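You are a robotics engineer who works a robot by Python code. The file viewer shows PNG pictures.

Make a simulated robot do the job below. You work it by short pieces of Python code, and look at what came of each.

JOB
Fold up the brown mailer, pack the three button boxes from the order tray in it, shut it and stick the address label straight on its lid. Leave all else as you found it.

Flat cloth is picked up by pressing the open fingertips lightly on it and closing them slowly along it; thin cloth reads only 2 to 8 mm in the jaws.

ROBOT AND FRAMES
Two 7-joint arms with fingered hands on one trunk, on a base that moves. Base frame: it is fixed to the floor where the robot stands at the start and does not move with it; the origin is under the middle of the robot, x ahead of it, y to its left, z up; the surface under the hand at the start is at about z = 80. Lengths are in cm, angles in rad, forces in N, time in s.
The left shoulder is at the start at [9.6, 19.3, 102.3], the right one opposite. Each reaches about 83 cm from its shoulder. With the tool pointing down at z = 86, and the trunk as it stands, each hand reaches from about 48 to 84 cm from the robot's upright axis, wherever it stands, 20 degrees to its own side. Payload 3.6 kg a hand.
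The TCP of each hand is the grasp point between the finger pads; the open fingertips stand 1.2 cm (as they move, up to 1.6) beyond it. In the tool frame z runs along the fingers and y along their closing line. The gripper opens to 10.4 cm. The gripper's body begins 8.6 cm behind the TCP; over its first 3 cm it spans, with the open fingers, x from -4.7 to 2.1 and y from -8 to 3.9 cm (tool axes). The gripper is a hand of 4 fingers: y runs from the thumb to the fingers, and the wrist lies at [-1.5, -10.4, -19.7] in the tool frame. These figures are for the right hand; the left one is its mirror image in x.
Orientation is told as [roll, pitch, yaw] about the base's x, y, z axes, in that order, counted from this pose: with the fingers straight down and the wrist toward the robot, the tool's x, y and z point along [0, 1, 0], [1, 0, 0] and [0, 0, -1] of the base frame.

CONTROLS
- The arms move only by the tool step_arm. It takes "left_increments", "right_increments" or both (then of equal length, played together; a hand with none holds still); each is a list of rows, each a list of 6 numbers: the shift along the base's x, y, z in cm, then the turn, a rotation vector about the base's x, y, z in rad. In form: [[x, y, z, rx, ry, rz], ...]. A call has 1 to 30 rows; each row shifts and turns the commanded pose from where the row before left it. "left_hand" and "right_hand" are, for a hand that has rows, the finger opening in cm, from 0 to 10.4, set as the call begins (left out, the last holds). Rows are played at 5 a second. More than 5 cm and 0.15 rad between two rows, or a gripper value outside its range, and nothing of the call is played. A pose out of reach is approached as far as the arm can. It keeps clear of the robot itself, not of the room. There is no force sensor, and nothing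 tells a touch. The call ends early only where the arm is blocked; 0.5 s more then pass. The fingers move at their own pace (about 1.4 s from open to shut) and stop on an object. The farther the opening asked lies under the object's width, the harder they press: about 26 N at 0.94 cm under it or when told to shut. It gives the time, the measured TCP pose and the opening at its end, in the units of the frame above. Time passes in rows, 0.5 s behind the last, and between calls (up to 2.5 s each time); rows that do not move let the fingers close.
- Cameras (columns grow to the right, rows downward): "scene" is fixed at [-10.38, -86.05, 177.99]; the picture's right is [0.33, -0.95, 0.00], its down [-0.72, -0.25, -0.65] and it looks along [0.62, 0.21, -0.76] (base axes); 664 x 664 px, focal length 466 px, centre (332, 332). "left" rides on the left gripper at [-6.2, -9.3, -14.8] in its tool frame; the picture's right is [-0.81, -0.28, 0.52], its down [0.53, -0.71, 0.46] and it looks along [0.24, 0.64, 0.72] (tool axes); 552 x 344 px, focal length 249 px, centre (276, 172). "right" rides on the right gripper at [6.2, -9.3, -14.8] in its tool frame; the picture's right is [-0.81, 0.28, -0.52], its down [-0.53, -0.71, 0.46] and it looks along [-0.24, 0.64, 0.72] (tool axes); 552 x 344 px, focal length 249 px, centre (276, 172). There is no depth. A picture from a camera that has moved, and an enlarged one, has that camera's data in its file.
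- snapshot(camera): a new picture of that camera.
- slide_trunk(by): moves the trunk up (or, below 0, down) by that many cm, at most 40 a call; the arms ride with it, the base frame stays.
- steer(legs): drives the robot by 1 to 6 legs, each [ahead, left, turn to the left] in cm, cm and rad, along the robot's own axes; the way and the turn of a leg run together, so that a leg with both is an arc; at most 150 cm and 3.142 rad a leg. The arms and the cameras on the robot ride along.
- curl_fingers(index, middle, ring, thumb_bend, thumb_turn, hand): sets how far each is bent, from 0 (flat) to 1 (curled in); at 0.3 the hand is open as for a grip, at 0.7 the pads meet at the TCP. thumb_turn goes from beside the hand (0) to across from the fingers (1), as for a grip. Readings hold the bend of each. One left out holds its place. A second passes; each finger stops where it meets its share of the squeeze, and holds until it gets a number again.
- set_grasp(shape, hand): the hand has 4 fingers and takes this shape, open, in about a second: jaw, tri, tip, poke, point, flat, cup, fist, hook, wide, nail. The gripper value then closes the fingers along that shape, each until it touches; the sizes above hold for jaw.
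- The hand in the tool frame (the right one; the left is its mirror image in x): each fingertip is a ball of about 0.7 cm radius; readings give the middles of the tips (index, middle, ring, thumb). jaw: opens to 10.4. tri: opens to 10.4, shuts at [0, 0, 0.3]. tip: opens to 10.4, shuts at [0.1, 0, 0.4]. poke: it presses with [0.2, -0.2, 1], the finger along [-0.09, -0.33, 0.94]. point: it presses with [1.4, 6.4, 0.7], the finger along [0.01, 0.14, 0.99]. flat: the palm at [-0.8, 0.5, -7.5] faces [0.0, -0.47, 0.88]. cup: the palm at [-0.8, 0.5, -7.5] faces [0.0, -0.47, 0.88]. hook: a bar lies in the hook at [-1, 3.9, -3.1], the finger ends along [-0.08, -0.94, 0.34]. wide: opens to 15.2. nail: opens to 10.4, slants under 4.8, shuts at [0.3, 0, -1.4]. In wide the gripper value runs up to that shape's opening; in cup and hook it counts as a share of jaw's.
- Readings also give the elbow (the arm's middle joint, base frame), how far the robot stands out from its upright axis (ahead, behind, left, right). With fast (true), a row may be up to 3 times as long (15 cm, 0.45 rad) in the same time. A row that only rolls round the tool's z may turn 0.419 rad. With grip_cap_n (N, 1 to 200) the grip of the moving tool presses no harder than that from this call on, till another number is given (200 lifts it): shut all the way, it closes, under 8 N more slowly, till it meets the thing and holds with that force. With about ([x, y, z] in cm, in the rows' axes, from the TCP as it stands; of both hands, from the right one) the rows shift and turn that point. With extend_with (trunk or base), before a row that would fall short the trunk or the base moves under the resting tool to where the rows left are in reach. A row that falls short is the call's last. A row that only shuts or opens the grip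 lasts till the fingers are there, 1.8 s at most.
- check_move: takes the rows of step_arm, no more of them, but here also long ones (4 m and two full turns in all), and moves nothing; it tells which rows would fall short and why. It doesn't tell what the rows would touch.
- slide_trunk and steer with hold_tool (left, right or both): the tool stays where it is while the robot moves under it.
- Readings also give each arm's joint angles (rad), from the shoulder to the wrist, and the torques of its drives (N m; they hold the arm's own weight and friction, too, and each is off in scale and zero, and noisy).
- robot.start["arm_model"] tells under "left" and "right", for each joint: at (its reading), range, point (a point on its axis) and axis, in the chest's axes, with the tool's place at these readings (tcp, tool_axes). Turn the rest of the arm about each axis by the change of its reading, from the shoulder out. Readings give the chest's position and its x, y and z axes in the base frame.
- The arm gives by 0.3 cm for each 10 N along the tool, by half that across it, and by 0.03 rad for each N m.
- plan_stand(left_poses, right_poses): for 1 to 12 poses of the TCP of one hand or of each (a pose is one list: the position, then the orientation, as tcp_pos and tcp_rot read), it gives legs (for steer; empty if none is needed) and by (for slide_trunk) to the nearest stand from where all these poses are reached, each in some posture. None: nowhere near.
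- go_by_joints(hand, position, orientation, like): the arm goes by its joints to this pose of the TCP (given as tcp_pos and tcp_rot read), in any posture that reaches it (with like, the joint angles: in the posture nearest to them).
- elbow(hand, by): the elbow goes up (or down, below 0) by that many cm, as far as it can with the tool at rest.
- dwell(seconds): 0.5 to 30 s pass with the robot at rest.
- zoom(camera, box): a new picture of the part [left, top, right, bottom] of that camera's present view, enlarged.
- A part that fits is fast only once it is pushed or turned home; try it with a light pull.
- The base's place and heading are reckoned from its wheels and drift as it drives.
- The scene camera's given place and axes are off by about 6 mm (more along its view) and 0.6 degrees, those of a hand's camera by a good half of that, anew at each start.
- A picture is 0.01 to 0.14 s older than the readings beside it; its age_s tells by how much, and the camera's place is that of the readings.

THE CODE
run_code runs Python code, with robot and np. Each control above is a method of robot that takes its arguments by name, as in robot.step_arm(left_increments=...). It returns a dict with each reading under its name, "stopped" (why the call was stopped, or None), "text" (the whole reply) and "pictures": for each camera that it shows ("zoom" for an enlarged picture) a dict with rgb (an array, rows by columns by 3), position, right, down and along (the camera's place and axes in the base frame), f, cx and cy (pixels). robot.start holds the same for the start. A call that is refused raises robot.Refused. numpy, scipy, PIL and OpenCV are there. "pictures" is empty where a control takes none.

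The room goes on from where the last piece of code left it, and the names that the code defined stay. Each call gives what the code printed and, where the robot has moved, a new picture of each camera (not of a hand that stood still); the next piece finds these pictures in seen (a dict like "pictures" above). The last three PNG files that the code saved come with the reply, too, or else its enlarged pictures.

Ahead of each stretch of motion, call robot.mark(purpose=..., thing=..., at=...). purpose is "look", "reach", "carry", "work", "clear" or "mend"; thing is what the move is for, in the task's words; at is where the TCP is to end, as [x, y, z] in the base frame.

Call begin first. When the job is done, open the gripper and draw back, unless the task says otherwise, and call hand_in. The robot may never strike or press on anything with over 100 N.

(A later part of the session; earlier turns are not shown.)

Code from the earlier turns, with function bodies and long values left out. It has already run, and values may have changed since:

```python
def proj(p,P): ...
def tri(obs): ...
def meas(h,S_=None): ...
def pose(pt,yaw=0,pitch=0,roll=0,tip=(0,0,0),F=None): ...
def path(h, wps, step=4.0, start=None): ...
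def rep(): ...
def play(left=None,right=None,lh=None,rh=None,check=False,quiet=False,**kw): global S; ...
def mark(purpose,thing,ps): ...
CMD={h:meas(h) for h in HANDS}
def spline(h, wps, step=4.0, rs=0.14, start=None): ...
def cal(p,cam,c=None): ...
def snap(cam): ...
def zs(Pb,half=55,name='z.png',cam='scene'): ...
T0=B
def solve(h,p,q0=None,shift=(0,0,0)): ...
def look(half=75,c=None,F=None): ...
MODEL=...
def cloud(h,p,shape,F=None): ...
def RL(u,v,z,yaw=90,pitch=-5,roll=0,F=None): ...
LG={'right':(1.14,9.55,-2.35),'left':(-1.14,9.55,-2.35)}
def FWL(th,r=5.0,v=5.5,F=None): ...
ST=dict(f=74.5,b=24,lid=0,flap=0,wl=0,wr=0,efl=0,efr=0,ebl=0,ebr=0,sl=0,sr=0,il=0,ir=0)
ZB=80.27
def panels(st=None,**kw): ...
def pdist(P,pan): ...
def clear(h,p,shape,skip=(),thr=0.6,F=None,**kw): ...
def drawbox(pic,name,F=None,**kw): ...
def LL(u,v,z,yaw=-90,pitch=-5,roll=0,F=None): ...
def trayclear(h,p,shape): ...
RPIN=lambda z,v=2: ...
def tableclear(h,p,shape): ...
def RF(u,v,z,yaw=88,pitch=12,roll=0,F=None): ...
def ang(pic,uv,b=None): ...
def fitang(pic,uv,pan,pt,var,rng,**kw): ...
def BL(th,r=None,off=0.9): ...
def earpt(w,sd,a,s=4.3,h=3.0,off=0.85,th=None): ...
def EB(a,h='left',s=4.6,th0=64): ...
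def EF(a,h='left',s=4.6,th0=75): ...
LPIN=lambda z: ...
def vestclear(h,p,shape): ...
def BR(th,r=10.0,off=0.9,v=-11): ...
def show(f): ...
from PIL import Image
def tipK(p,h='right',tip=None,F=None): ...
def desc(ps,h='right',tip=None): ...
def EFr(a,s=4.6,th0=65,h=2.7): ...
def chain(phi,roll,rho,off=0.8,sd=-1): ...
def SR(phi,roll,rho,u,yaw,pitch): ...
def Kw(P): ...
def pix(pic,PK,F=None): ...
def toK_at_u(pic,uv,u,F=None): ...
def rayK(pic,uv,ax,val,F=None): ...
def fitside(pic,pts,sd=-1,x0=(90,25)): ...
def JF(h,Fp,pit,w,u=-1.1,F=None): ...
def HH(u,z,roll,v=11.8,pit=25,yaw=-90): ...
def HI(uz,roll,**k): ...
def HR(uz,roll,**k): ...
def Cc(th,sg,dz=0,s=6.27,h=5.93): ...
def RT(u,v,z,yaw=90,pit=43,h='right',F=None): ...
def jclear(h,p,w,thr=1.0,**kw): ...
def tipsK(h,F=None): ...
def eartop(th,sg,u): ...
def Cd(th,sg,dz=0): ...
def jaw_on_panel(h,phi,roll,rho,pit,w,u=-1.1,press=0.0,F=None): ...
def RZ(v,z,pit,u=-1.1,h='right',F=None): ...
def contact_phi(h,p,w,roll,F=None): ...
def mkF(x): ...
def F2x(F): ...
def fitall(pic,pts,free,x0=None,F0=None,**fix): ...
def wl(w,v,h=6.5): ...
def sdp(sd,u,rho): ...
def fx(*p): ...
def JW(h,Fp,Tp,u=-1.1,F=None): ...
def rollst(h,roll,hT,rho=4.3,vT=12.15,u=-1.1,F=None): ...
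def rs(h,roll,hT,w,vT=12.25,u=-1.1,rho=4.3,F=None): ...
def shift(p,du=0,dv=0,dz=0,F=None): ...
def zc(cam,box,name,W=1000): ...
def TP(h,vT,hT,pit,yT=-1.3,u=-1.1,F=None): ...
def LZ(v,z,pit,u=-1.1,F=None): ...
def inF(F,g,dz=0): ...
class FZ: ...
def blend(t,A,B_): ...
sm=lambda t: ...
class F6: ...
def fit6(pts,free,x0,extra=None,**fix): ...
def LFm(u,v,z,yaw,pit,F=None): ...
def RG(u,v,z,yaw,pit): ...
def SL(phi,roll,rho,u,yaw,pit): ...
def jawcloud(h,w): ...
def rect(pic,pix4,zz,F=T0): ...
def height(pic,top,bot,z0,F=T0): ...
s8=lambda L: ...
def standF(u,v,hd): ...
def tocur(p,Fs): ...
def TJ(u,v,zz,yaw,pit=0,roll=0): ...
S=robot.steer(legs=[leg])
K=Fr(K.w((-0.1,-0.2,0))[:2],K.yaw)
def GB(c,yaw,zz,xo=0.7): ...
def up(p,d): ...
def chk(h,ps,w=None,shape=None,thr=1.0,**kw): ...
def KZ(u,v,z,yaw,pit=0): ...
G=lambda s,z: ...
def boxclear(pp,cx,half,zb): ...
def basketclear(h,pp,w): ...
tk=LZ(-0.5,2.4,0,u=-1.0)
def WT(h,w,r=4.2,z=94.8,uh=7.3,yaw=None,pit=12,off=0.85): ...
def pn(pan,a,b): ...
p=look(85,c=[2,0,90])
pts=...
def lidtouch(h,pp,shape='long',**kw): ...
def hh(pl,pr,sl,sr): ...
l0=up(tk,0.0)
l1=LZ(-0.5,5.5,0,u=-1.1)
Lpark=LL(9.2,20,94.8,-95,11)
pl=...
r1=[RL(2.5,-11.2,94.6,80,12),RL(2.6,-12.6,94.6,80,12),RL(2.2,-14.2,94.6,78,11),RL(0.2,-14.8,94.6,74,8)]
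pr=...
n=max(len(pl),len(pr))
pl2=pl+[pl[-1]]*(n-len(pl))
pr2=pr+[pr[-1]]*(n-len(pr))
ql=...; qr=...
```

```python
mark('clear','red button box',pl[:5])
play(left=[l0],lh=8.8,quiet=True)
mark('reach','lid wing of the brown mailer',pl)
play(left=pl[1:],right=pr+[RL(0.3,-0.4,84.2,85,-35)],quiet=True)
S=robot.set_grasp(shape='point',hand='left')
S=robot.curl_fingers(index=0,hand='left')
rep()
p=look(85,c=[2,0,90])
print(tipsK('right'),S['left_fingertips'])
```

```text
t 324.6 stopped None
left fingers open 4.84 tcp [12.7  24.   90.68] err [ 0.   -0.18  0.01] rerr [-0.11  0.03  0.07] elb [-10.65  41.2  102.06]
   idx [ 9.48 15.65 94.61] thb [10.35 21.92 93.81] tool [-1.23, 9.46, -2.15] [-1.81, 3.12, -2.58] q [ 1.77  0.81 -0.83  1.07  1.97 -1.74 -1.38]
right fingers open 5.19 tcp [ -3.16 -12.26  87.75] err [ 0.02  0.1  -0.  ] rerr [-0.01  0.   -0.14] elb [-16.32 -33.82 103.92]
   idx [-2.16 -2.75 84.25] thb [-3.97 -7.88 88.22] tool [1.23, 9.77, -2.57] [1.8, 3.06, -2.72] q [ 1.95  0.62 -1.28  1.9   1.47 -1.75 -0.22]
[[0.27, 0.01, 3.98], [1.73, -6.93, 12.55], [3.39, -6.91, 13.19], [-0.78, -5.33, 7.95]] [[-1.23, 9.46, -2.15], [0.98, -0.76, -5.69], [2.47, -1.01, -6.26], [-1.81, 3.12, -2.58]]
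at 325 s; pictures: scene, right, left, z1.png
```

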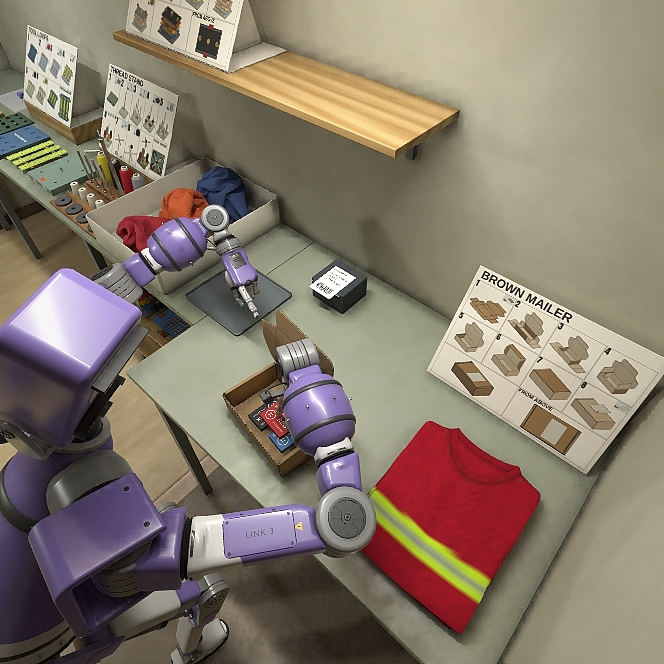

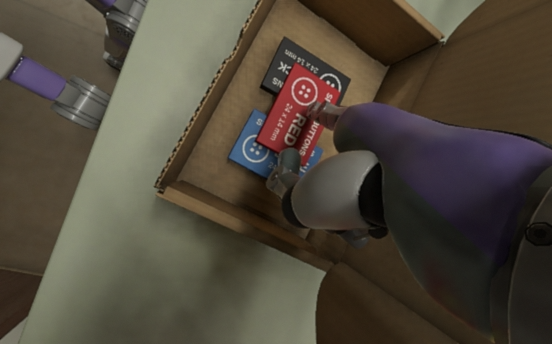

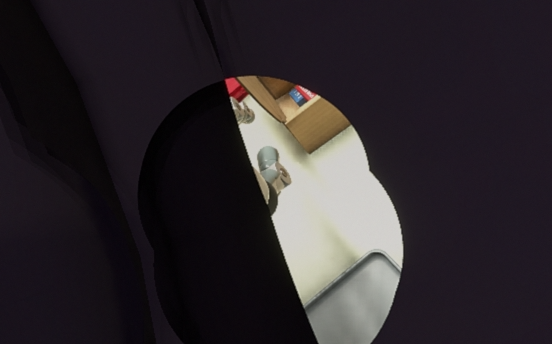

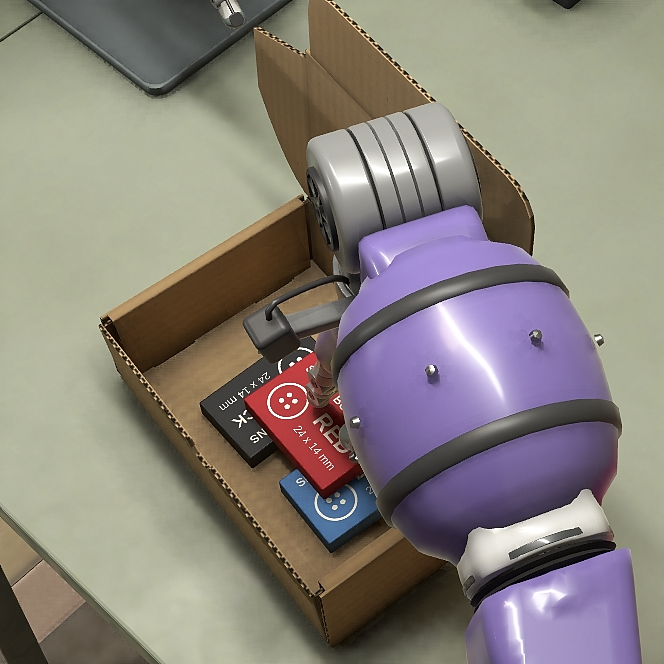

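```python
pts=[(fx(-7.27,-11.3,ZB),(332,646)),(fx(-7.27,-11.3,ZB+6.55),(323,594)),(fx(-7.27,11.3,ZB+6.55),(101,316)),(fx(7.27,11.3,ZB+6.55),(303,194)),
     (pn('lid',10.2,13.85),(308,51)),(pn('wl',5.6,11.3),(256,27))]
F1=fitall(p,pts,dict(lid=0,wl=0))
zr,sc=zc('right',[200,100,552,344],'rz.png')
ps=path('left',[LL(9.4,14.7,94.8,-95,11)],step=3.0)+[WT('left',w,r=3.9,uh=7.5-1.5*min(w,45)/45) for w in (0,15,30,45,60,72,84)]
q=np.array(S['left_joint angles'])
for pp,w in zip(ps,[0,0,0,15,30,45,60,72,84,94,102]):
    q,e,el=solve('left',pp,q); print(w,np.round(tipK(pp,'left',LG['left']),1),round(e,2),np.round(q,2),clear('left',pp,'long',thr=1.0,wl=w,lid=-2+11*min(w,45)/45),hh(pp,CMD['right'],'long','long'))
```

```text
T0 [-2.25 -2.55 -8.55] {'lid': np.float64(-3.0), 'wl': np.float64(-0.2)} res [0.2, -0.6, -1.5, 0.1, 1.8, 2.4, 0.8, 0.2, -0.5, -0.9, -0.6, -1.1]
0 [ 9.3 17.4 94.8] 0.0 [ 1.76  0.79 -0.84  1.13  1.96 -1.69 -1.32] {} 20.3
0 [ 9.4 14.7 94.8] 0.0 [ 1.76  0.77 -0.85  1.19  1.96 -1.65 -1.26] {'wl': (0.7, 52)} 17.8
0 [ 8.4 14.1 94.8] 0.0 [ 1.72  0.79 -0.83  1.26  1.98 -1.62 -1.23] {'wl': (-0.4, 52)} 16.9
15 [ 6.8 14.2 94.8] 0.0 [ 1.66  0.87 -0.81  1.4   2.   -1.56 -1.16] {'wl': (-0.4, 52)} 16.7
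30 [ 5.3 14.  94.8] 0.0 [ 1.61  0.95 -0.79  1.53  2.01 -1.49 -1.09] {'wl': (-0.3, 52)} 16.4
45 [ 3.8 13.6 94.8] 0.0 [ 1.56  1.01 -0.77  1.65  2.02 -1.42 -1.03] {'wl': (-0.3, 52)} 15.8
60 [ 3.  12.9 94.8] 0.0 [ 1.53  1.05 -0.76  1.74  2.01 -1.35 -0.97] {'wl': (-0.2, 52)} 15.0
72 [ 2.6 12.2 94.8] 0.0 [ 1.51  1.08 -0.76  1.8   2.   -1.3  -0.91] {'wl': (-0.2, 52)} 14.4
84 [ 2.2 11.5 94.8] 0.0 [ 1.49  1.1  -0.76  1.86  1.98 -1.25 -0.86] {'wl': (-0.2, 52)} 13.6
at 325 s; pictures: rz.png
```

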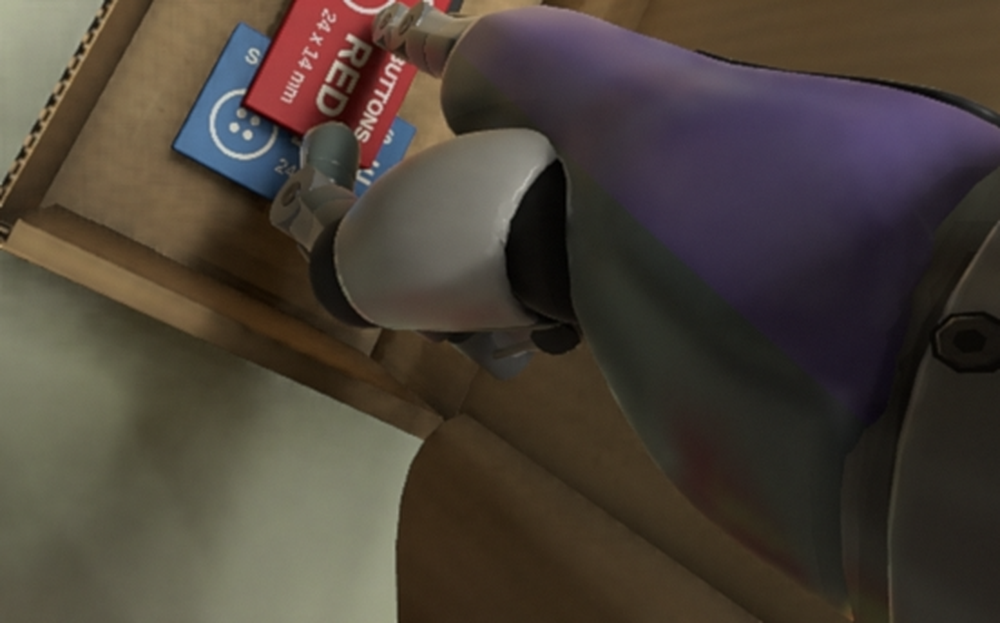

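```python
rp=RL(0.3,-0.4,83.0,85,-35)
ps=path('left',[LL(9.4,14.6,94.6,-95,11)],step=3.0)+[WT('left',w,r=3.8,z=94.6,uh=7.7-1.0*min(w,45)/45) for w in (0,15,30,45)]
mark('work','lid wing of the brown mailer',ps)
play(left=ps,right=[RL(0.3,-0.4,83.6,85,-35),rp])
p=look(85,c=[2,0,90])
print(tipsK('right'),tipsK('left'))
```

```text
t 326.4 stopped None
left fingers open 5.34 tcp [ 6.23 18.47 90.37] err [ 0.02 -0.16  0.05] rerr [ 0.09  0.1  -0.17] elb [-15.14  45.78  99.99]
   idx [ 3.93  9.61 95.28] thb [ 4.14 16.17 93.54] tool [-1.26, 9.88, -2.93] [-1.81, 3.12, -2.58] q [ 1.57  0.98 -0.78  1.62  2.   -1.43 -1.03]
right fingers open 5.13 tcp [ -2.98 -12.1   86.62] err [0.2  0.25 0.07] rerr [ 0.63 -0.05 -0.2 ] elb [-16.41 -34.11 103.6 ]
   idx [-2.01 -2.63 83.28] thb [-3.79 -7.74 87.14] tool [1.25, 9.68, -2.57] [1.8, 3.06, -2.72] q [ 1.92  0.62 -1.28  1.9   1.45 -1.72 -0.23]
[[0.4, 0.15, 3.01], [1.89, -6.81, 11.45], [3.55, -6.8, 12.09], [-0.63, -5.15, 6.87]] [[4.53, 13.12, 15.01], [6.46, 24.16, 15.51], [7.94, 24.56, 16.01], [3.79, 19.64, 13.27]]
at 327 s; pictures: scene, right, left, z1.png
```

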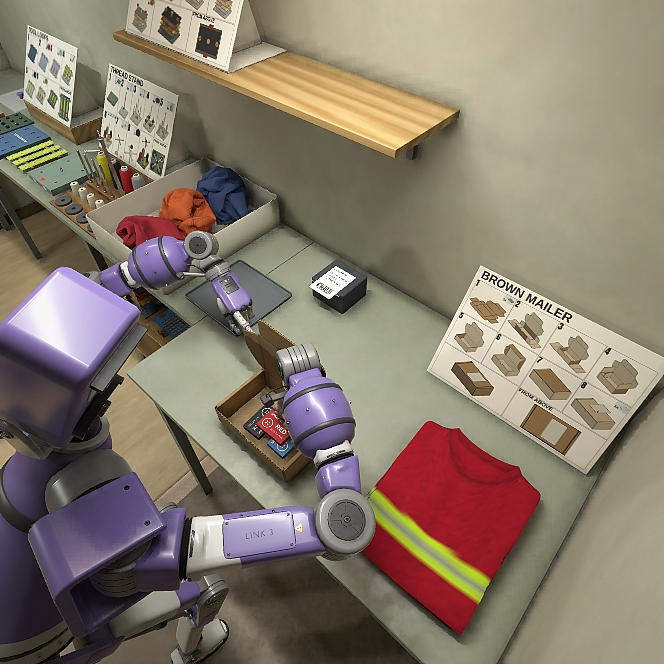

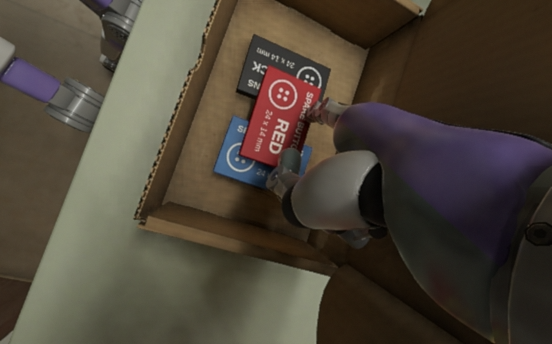

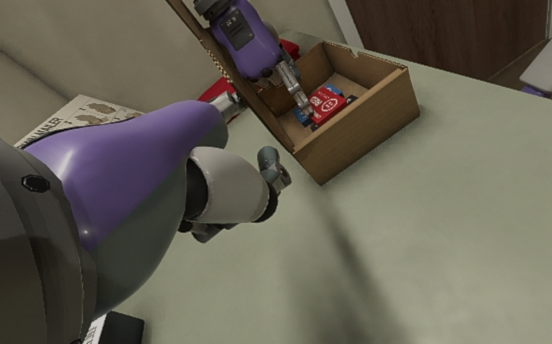

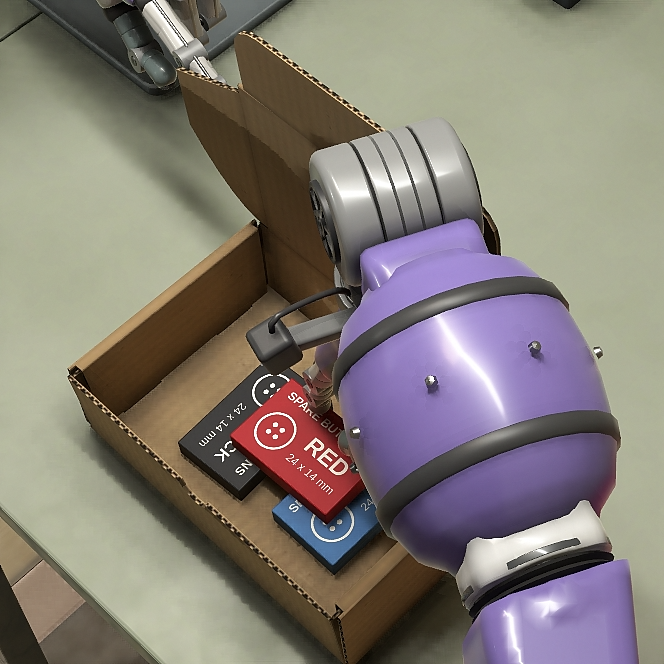

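```python
pts=[(fx(-7.27,-11.3,ZB+6.55),(337,617)),(fx(-7.27,11.3,ZB+6.55),(69,372)),(fx(7.27,11.3,ZB+6.55),(256,219)),(fx(-7.27,11.3,ZB),(91,427)),
     (pn('lid',10.2,13.85),(241,87)),(pn('wl',5.6,11.3),(179,69)),(pn('flap',8,5.9),(250,33))]
F1=fitall(p,pts,dict(lid=0,wl=0,flap=0))
print(tipsK('right',F1),tipsK('left',F1))
for zz in (82.5,82.75,83.0):
    rect(p,[(232,415),(289,377),(369,478),(326,513)],zz,F1)
prr=cal(seen['right'],'right')
for zz in (82.5,82.75,83.0): print([np.round(rayK(prr,uv,2,zz,F1),2) for uv in ((267,66),(240,155),(275,167))],[np.round(rayK(p,uv,2,zz,F1),2) for uv in ((232,415),(326,513))])
print(S['right_joint torques'] if 'right_joint torques' in S else [k for k in S if 'right' in k])
```

```text
T0 [-4.14 -2.99 -0.33] {'lid': np.float64(1.7), 'wl': np.float64(2.9), 'flap': np.float64(1.0)} res [0.7, 0.9, 0.6, -2.0, -0.4, 1.7, -0.4, 0.1, -1.3, -1.8, -1.2, -1.5, 1.8, 2.4]
[[2.13, 0.37, 3.01], [2.64, -6.73, 11.45], [4.29, -6.95, 12.09], [0.38, -4.74, 6.87]] [[8.0, 12.65, 15.01], [11.44, 23.31, 15.51], [12.96, 23.51, 16.01], [8.17, 19.21, 13.27]]
centre [-0.07 -0.29 82.5 ] sides 3.68 8.74 dirs -6.4 -97.0
centre [-0.15 -0.41 82.75] sides 3.68 8.72 dirs -6.4 -97.0
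centre [-0.23 -0.53 83.  ] sides 3.66 8.69 dirs -6.3 -97.1
[array([-2.93,  2.86, 82.5 ]), array([-2.56, -5.19, 82.5 ]), array([ 0.68, -5.12, 82.5 ])] [array([-1.58,  4.34, 82.5 ]), array([-2.22, -4.51, 82.5 ])]
[array([-2.95,  2.74, 82.75]), array([-2.59, -5.22, 82.75]), array([ 0.61, -5.14, 82.75])] [array([-1.66,  4.21, 82.75]), array([-2.3 , -4.62, 82.75])]
[array([-2.98,  2.63, 83.  ]), array([-2.62, -5.24, 83.  ]), array([ 0.54, -5.17, 83.  ])] [array([-1.73,  4.07, 83.  ]), array([-2.37, -4.73, 83.  ])]
[13.74, 1.33, 3.84, 0.34, -0.33, -0.6, 0.03]
at 327 s; pictures: none, as the robot has not moved
```

```python
pz=zs(T0.l(F1.w([0,0,82])),28,'z2.png')
zr,sc=zc('right',[130,10,450,210],'rz.png'); zr=cal(zr,'right')
zl,scl=zc('left',[260,40,440,152],'lz.png'); zl=cal(zl,'left')
```

```text
at 327 s; pictures: z2.png, rz.png, lz.png
```

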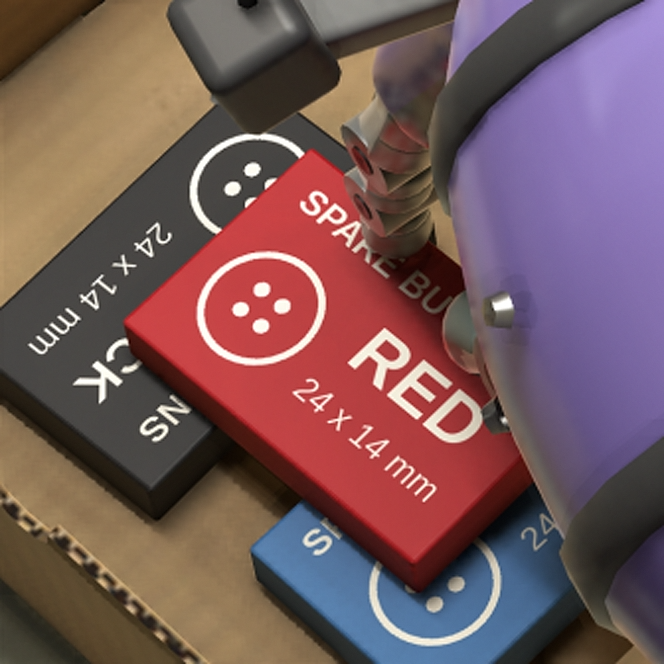

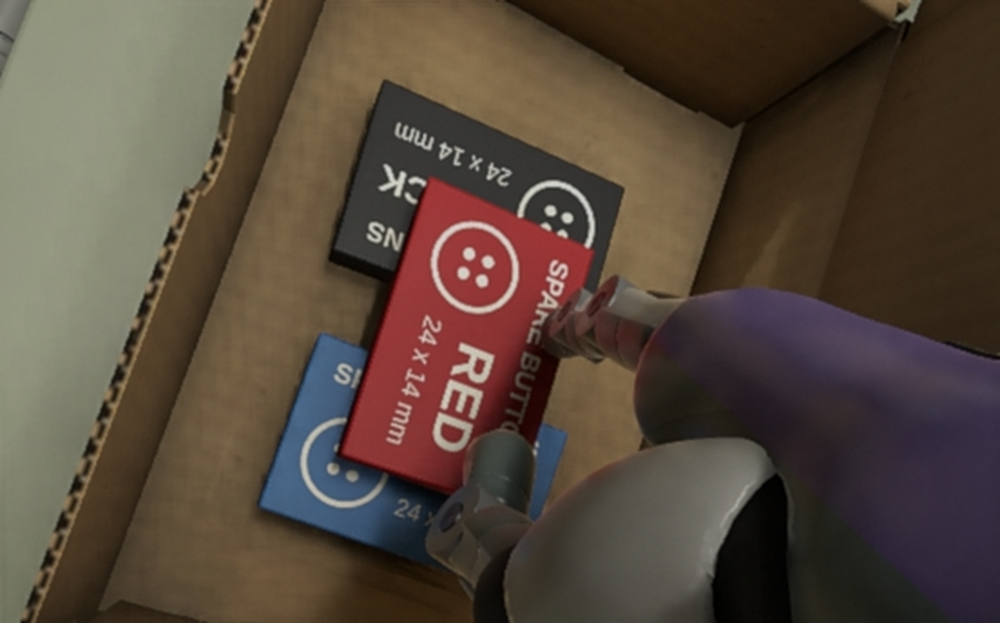

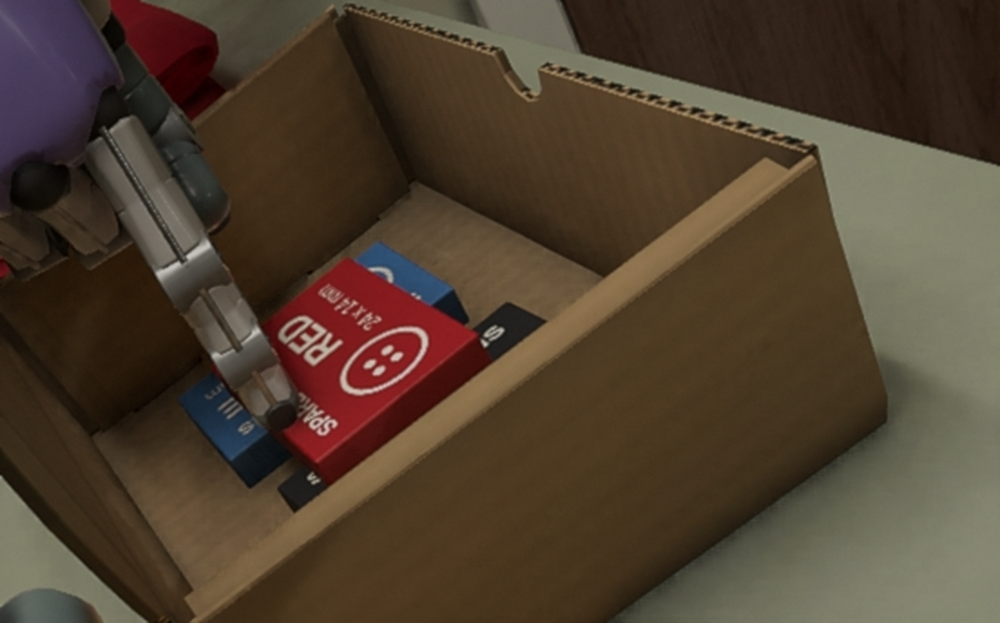

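```python
def T3(*obs):
    X,e=tri([(pp,uv[0],uv[1]) for pp,uv in obs]); print(np.round(F1.l(X),2),np.round(e,2)); return X
a=lambda uv:(zr,np.array(uv)/sc); b=lambda uv:(zl,np.array(uv)/scl); c=lambda uv:(pz,np.array(uv))
for o in ([a((430,178)),b((479,335)),c((125,322))],[a((341,454)),b((349,258)),c((413,562))],[a((593,250)),b((316,463)),c((311,150))]):
    T3(*o); T3(o[0],o[1]); T3(o[1],o[2])
T3(a((322,334)),c((251,547)))
T3(a((259,506)),b((381,241)))
T3(a((330,253)),b((507,302)),c((153,489)))
pm=meas('right'); tp=pm[0]+pm[1]@np.array(S['right_fingertips'][0]); print(F1.l(tp),proj(zl,tp)*scl,proj(zr,tp)*sc,proj(pz,tp))
```

```text
[-2.77  2.86 82.95] [0.06 0.01 0.05]
[-2.79  2.83 82.92] [0.02 0.02]
[-2.74  2.9  82.97] [0.01 0.01]
[-2.54 -5.05 82.92] [0.11 0.04 0.11]
[-2.58 -5.14 82.83] [0.01 0.01]
[-2.5  -4.95 82.93] [0.02 0.02]
[ 2.35  3.03 82.95] [0.04 0.03 0.04]
[ 2.35  3.   82.93] [0.02 0.02]
[ 2.36  3.06 82.97] [0.02 0.02]
[-4.11 -2.15 82.22] [0.02 0.02]
[-4.09 -7.16 81.57] [0.01 0.01]
[-4.51  0.31 81.65] [0.16 0.04 0.14]
[ 2.13  0.37 83.28] [281.04 410.97] [563.91 328.46] [394.76 228.24]
at 327 s; pictures: none, as the robot has not moved
```

```python
x=F2x(F1); K=mkF([x[0]-0.1,x[1]-0.15,x[2]])
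print(tipsK('right'),tipsK('left'))
pr=[RL(1.9,0.1,83.9,80,-35),RL(0.2,-0.9,83.9,80,-35),RL(0.0,-1.0,83.2,80,-35),RL(0.0,-1.0,82.5,80,-35)]
pl=path('left',[LL(8.7,14.0,94.0,-97,11)],step=1.0)
for pp in pr: print(clear('right',pp,'long',thr=1.0,wr=45),lidtouch('right',pp,wr=45))
mark('mend','brown mailer',pr)
play(left=pl,right=pr)
print(tipsK('right'),tipsK('left'),S['right_joint torques'])
p=look(85,c=[2,0,90])
```

```text
[[2.23, 0.52, 3.01], [2.74, -6.58, 11.45], [4.39, -6.8, 12.09], [0.48, -4.59, 6.87]] [[8.1, 12.8, 15.01], [11.54, 23.46, 15.51], [13.06, 23.66, 16.01], [8.27, 19.36, 13.27]]
{'lid': (0.4, 11), 'flap': (-0.0, 14)} (np.float64(0.0), 'flap', array([  3.,  -7., 110.]))
{} (np.float64(5.0), 'flap', array([  2.,  -8., 110.]))
{} (np.float64(5.0), 'flap', array([  1.,  -8., 109.]))
{} (np.float64(4.0), 'flap', array([  1.,  -8., 108.]))
t 328.1 stopped None
left fingers open 5.05 tcp [ 6.71 19.29 89.93] err [-0.1  -0.23  0.06] rerr [-0.1   0.13  0.15] elb [-15.01  45.65 100.11]
   idx [ 4.42 10.57 94.21] thb [ 4.6  16.97 93.07] tool [-1.19, 9.59, -2.48] [-1.81, 3.12, -2.58] q [ 1.57  0.98 -0.78  1.57  2.   -1.46 -1.07]
right fingers open 5.14 tcp [ -4.64 -13.22  86.51] err [0.13 0.15 0.46] rerr [ 1.48 -0.47 -0.11] elb [-17.93 -35.64 103.21]
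   idx [-4.1  -3.71 83.25] thb [-5.67 -8.91 87.09] tool [1.21, 9.68, -2.49] [1.8, 3.06, -2.72] q [ 1.9   0.69 -1.27  1.98  1.46 -1.71 -0.27]
[[0.14, -0.57, 2.98], [0.93, -7.71, 11.38], [2.58, -7.85, 12.03], [-1.4, -5.78, 6.82]] [[8.58, 13.76, 13.94], [12.02, 24.2, 15.09], [13.55, 24.38, 15.6], [8.72, 20.16, 12.8]] [10.28, 0.04, 1.83, 0.21, -0.38, -0.06, 0.11]
at 328 s; pictures: scene, right, left, z1.png
```

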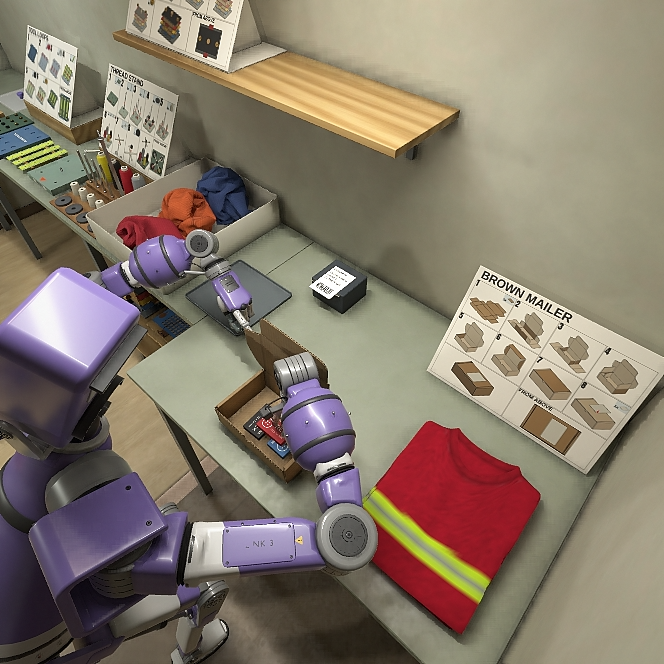

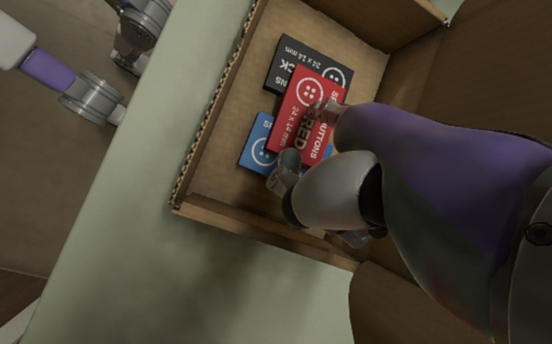

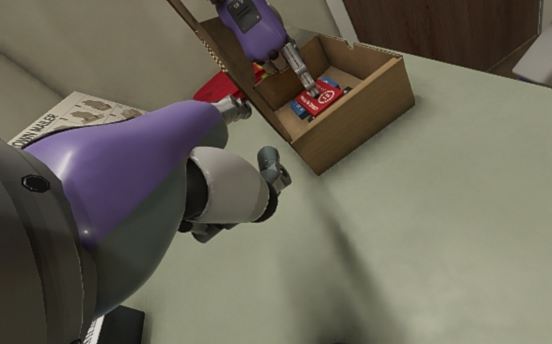

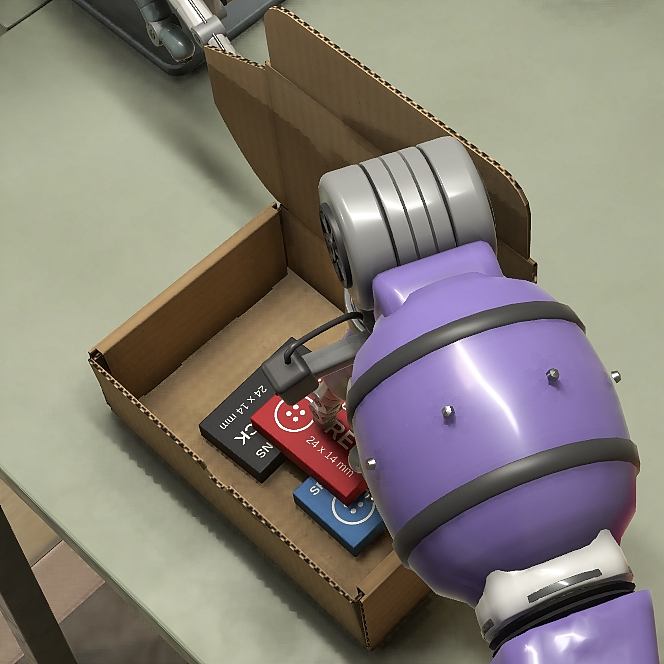

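```python
rp=RL(0.0,-1.0,82.2,80,-35)
ps=[WT('left',w,r=3.9,z=94.0,uh=7.4-1.0*min(w,45)/45,yaw=97-15*w/100) for w in (0,14,28,42,55)]
mark('work','lid wing of the brown mailer',ps)
play(left=ps,right=[rp])
p=look(85,c=[2,0,90])
print(tipsK('right'),tipsK('left'))
```

```text
t 329.6 stopped None
left fingers open 4.92 tcp [ 0.37 18.81 89.6 ] err [-0.16 -0.03 -0.12] rerr [-0.03 -0.17  0.67] elb [-21.33  50.44 101.96]
   idx [-1.24 10.01 93.88] thb [-1.38 16.25 92.77] tool [-1.84, 9.45, -2.37] [-1.81, 3.12, -2.58] q [ 1.4   1.23 -0.74  1.96  2.02 -1.16 -0.87]
right fingers open 5.3 tcp [ -4.81 -13.36  86.24] err [-0.04  0.01  0.49] rerr [ 2.33 -0.57  0.08] elb [-17.84 -35.68 102.91]
   idx [-4.2  -3.47 83.28] thb [-5.86 -9.06 86.88] tool [1.17, 9.88, -2.81] [1.8, 3.06, -2.72] q [ 1.89  0.7  -1.26  1.98  1.46 -1.7  -0.28]
[[0.04, -0.33, 3.01], [0.74, -7.92, 11.15], [2.39, -8.07, 11.8], [-1.59, -5.93, 6.61]] [[2.92, 13.17, 13.61], [5.38, 23.94, 14.74], [6.85, 24.35, 15.25], [2.75, 19.4, 12.5]]
at 330 s; pictures: scene, right, left, z1.png
```

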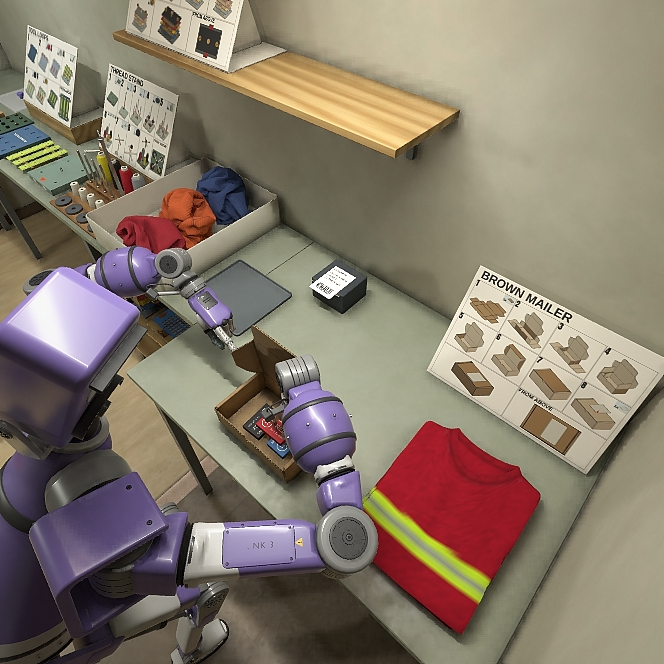

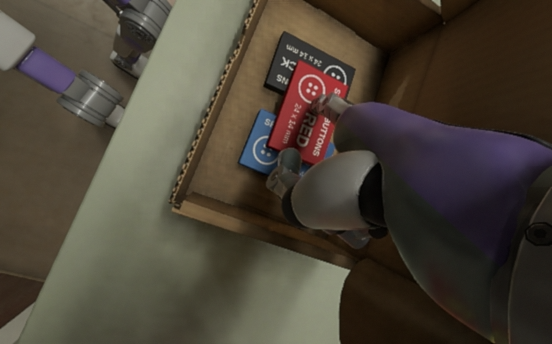

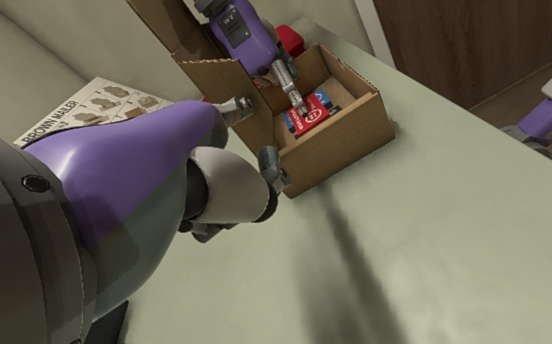

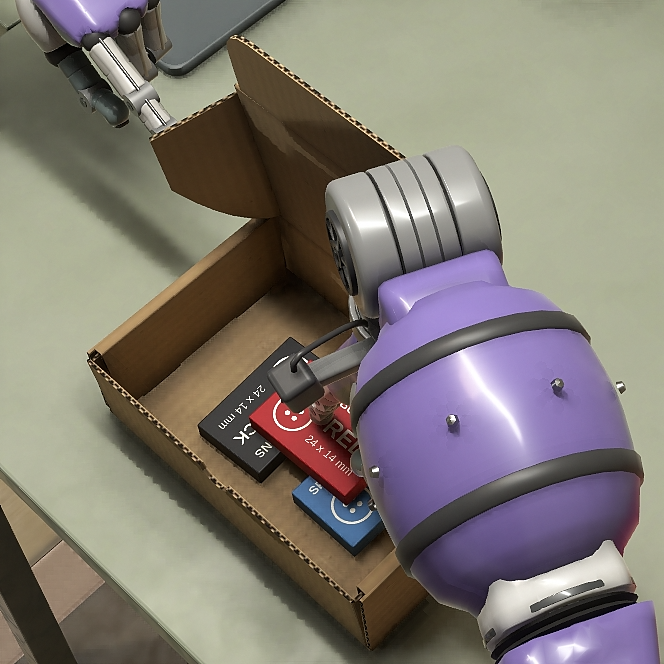

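```python
pts=[(fx(-7.27,-11.3,ZB),(370,650)),(fx(-7.27,11.3,ZB+6.55),(89,352)),(fx(-7.27,11.3,ZB),(107,406)),
     (pn('lid',10.2,13.85),(239,89)),(pn('wl',5.6,11.3),(151,138)),(pn('wl',5.6,6.2),(170,189))]
F1=fitall(p,pts,dict(lid=0,wl=50))
ps=[LL(3.3,12.3,94.0,-86,12),LL(3.0,11.5,94.0,-84,12),LL(2.9,10.8,94.0,-83,12),LL(2.9,10.2,94.0,-82,12)]
mark('work','lid wing of the brown mailer',ps)
play(left=ps)
p=look(85,c=[2,0,90])
print(tipsK('right'),tipsK('left'))
```

```text
T0 [-4.19 -3.06 -0.14] {'lid': np.float64(8.8), 'wl': np.float64(58.9)} res [-1.8, 0.2, -0.1, 0.4, 2.9, 3.4, -3.2, -3.3, -0.8, 1.8, 3.4, -2.4]
t 331.2 stopped None
left fingers open 4.28 tcp [-1.55 15.77 89.69] err [-0.22 -0.2  -0.03] rerr [-0.35 -0.22 -0.01] elb [-21.92  50.82 102.45]
   idx [-1.35  7.46 93.05] thb [-3.02 13.05 92.87] tool [-0.9, 8.79, -1.51] [-1.81, 3.12, -2.58] q [ 1.38  1.25 -0.76  2.12  1.89 -1.01 -0.64]
right fingers open 5.47 tcp [ -4.79 -13.19  86.2 ] err [-0.02  0.18  0.45] rerr [ 2.06 -0.48 -0.12] elb [-17.74 -35.67 103.31]
   idx [-4.13 -3.05 83.24] thb [-5.83 -8.88 86.82] tool [1.19, 10.08, -2.99] [1.8, 3.06, -2.72] q [ 1.89  0.69 -1.27  1.98  1.45 -1.7  -0.27]
[[0.11, 0.09, 2.97], [0.77, -7.73, 11.1], [2.42, -7.88, 11.75], [-1.56, -5.75, 6.55]] [[2.83, 10.61, 12.78], [3.26, 21.0, 14.82], [4.68, 21.57, 15.33], [1.12, 16.2, 12.6]]
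at 331 s; pictures: scene, left, z1.png
```

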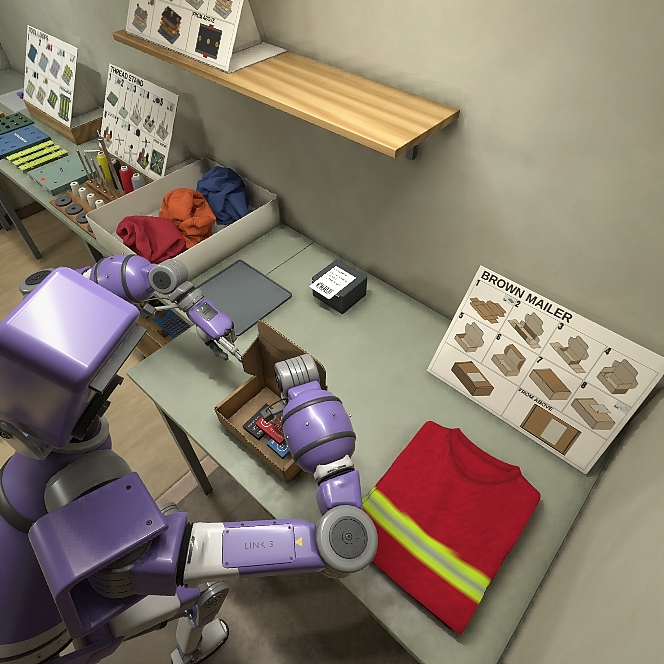

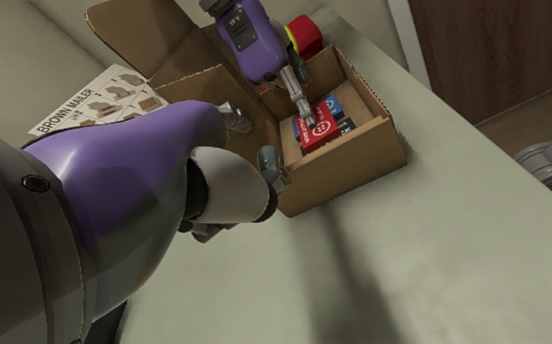

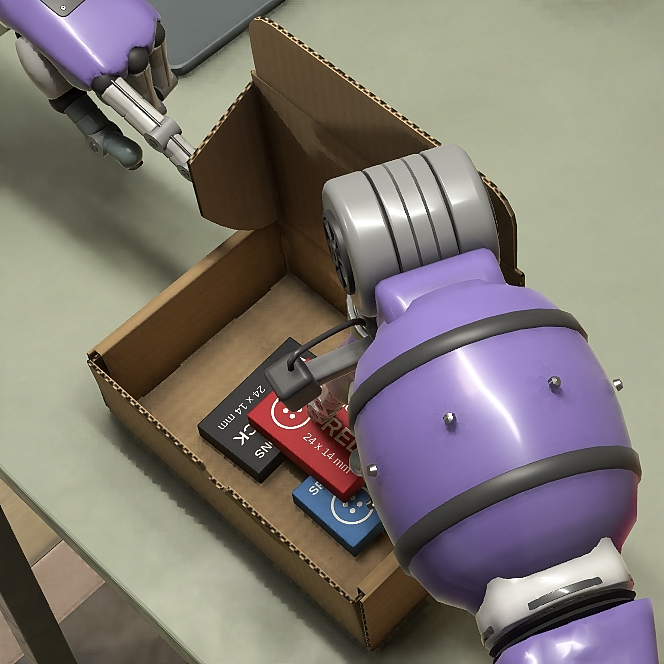

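```python
pts=[(fx(-7.27,-11.3,ZB),(370,650)),(fx(-7.27,11.3,ZB+6.55),(88,352)),(fx(-7.27,11.3,ZB),(107,406)),
     (pn('lid',10.2,13.85),(254,75)),(pn('wl',5.6,11.3),(189,164)),(pn('wl',5.6,6.2),(202,217)),(pn('flap',8,5.9),(262,18))]
F1=fitall(p,pts,dict(lid=0,wl=50,flap=0))
prr=snap('right')
for w in (30,45): drawbox(prr,'r%d.png'%w,wr=w,lid=3,wl=93)
im=np.hstack([np.array(Image.open('r30.png')),np.array(Image.open('r45.png'))]); Image.fromarray(im).resize((1656,516),Image.LANCZOS).save('rz.png')
```

```text
T0 [-4.18 -3.   -0.01] {'lid': np.float64(3.9), 'wl': np.float64(94.1), 'flap': np.float64(-2.5)} res [-1.9, -0.8, 0.1, 0.1, 2.2, 3.1, -3.6, -3.1, -1.1, -0.2, 2.4, -1.6, 2.0, 2.7]
at 332 s; pictures: r30.png, r45.png, rz.png
```

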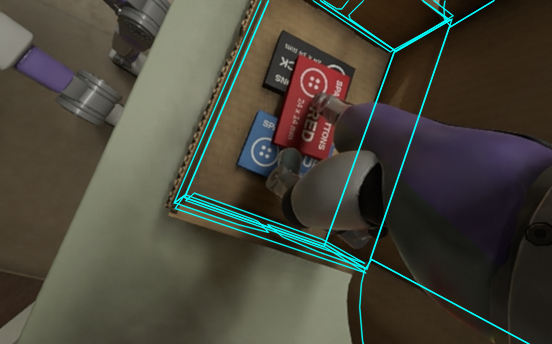

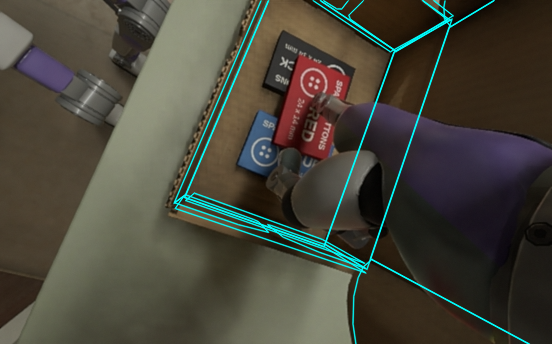

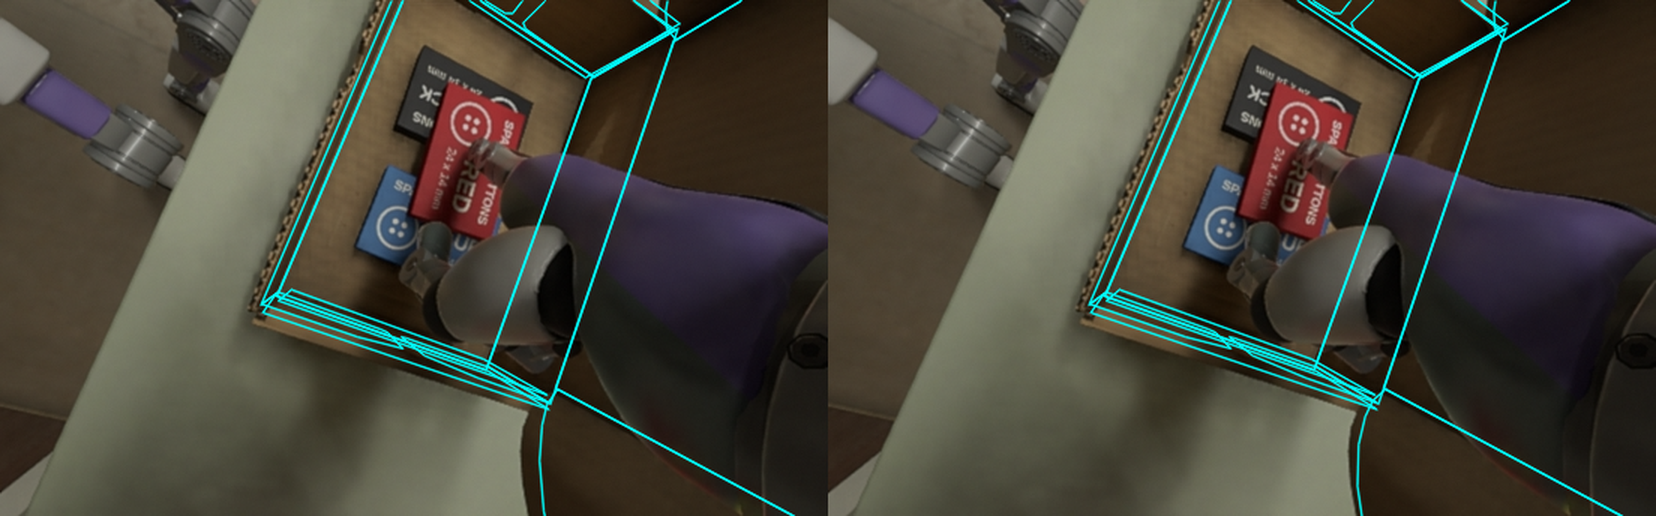

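```python
x=F2x(F1); K=mkF([x[0]-0.1,x[1]-0.2,x[2]]); ST.update(wr=43,wl=42,lid=0)
ql0=np.array(S['left_joint angles']); qr0=np.array(S['right_joint angles'])
for v in (-4,-2,0):
  for yaw in (-45,-52,-60,-68):
    for pit in (30,42):
        pp=LL(6.4,v,98.6,yaw,pit); q,e,el=solve('left',pp,ql0)
        c=clear('left',pp,'long',thr=1.0,skip=('lid',)); c2=clear('left',pp,'long',thr=0.6,flap=105).get('flap')
        print(v,yaw,pit,'e',round(e,2),np.round(q,2),np.round(el),c,c2)
```

```text
-4 -45 30 e 0.6 [ 1.32  0.7  -0.93  2.49  0.38 -1.19  0.78] [-15.  39.  91.] {} (-1.0, 10)
-4 -45 42 e 0.0 [ 0.95  0.62 -0.78  2.47  0.1  -0.92  0.64] [-22.  38.  85.] {} (0.5, 52)
-4 -52 30 e 0.03 [ 1.31  0.79 -0.88  2.46  0.54 -1.02  0.66] [-16.  41.  93.] {} (-1.3, 10)
-4 -52 42 e 0.01 [ 0.99  0.71 -0.74  2.41  0.33 -0.76  0.53] [-21.  40.  87.] {} (0.5, 52)
-4 -60 30 e 0.02 [ 1.36  0.86 -0.89  2.36  0.79 -0.83  0.45] [-16.  43.  95.] {} (-1.6, 9)
-4 -60 42 e 0.01 [ 1.08  0.8  -0.77  2.32  0.63 -0.58  0.35] [-20.  42.  90.] {'wl': (0.8, 12)} (0.5, 52)
-4 -68 30 e 0.0 [ 1.42  0.9  -0.91  2.25  1.11 -0.71  0.14] [-16.  44.  96.] {'wl': (-0.7, 12), 'flap': (0.5, 11)} (-1.5, 1)
-4 -68 42 e 0.0 [ 1.22  0.88 -0.87  2.2   1.06 -0.43  0.01] [-18.  44.  93.] {'wl': (-1.8, 12)} (0.5, 52)
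-2 -45 30 e 1.25 [ 1.31  0.8  -0.9   2.49  0.46 -1.11  0.77] [-16.  42.  93.] {} (-0.9, 11)
-2 -45 42 e 0.02 [ 0.91  0.7  -0.72  2.49  0.14 -0.88  0.64] [-23.  40.  86.] {} (0.5, 52)
-2 -52 30 e 0.02 [ 1.28  0.87 -0.85  2.48  0.58 -0.96  0.65] [-17.  44.  94.] {} (-1.2, 10)
-2 -52 42 e 0.01 [ 0.95  0.79 -0.69  2.43  0.37 -0.71  0.53] [-22.  42.  88.] {} (0.5, 52)
-2 -60 30 e 0.01 [ 1.34  0.95 -0.87  2.38  0.85 -0.77  0.42] [-17.  45.  96.] {'wl': (0.5, 9)} (-1.3, 6)
-2 -60 42 e 0.01 [ 1.05  0.88 -0.74  2.33  0.69 -0.52  0.32] [-21.  44.  91.] {'wl': (0.0, 8)} (0.5, 52)
-2 -68 30 e 0.0 [ 1.4   0.97 -0.89  2.26  1.19 -0.67  0.08] [-17.  45.  97.] {'wl': (-1.1, 9), 'flap': (0.5, 11)} (-1.3, 2)
-2 -68 42 e 0.04 [ 1.22  0.96 -0.87  2.21  1.18 -0.37 -0.07] [-19.  46.  94.] {'wl': (-1.7, 8)} (0.5, 52)
0 -45 30 e 1.72 [ 1.3   0.9  -0.87  2.49  0.54 -1.01  0.75] [-17.  44.  94.] {} (-0.8, 11)
0 -45 42 e 0.51 [ 0.87  0.78 -0.66  2.49  0.2  -0.79  0.64] [-24.  43.  87.] {} (0.5, 52)
0 -52 30 e 0.04 [ 1.26  0.97 -0.82  2.49  0.63 -0.89  0.63] [-19.  46.  95.] {} (-1.0, 7)
0 -52 42 e 0.0 [ 0.91  0.87 -0.65  2.44  0.42 -0.65  0.53] [-23.  44.  89.] {'wl': (0.9, 9)} (0.5, 52)
0 -60 30 e 0.0 [ 1.32  1.03 -0.84  2.39  0.92 -0.71  0.38] [-19.  47.  97.] {'wl': (-0.5, 10)} (-1.0, 3)
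0 -60 42 e 0.01 [ 1.03  0.96 -0.71  2.34  0.76 -0.46  0.29] [-22.  46.  92.] {'wl': (-0.9, 9)} (0.5, 52)
0 -68 30 e 0.0 [ 1.37  1.04 -0.87  2.26  1.29 -0.63  0.  ] [-18.  47.  98.] {'wl': (-1.7, 10), 'flap': (0.6, 11)} (-0.8, 3)
0 -68 42 e 0.04 [ 1.21  1.03 -0.87  2.21  1.34 -0.33 -0.21] [-20.  47.  96.] {'wl': (-1.8, 10)} (0.5, 52)
at 332 s; pictures: none, as the robot has not moved
```

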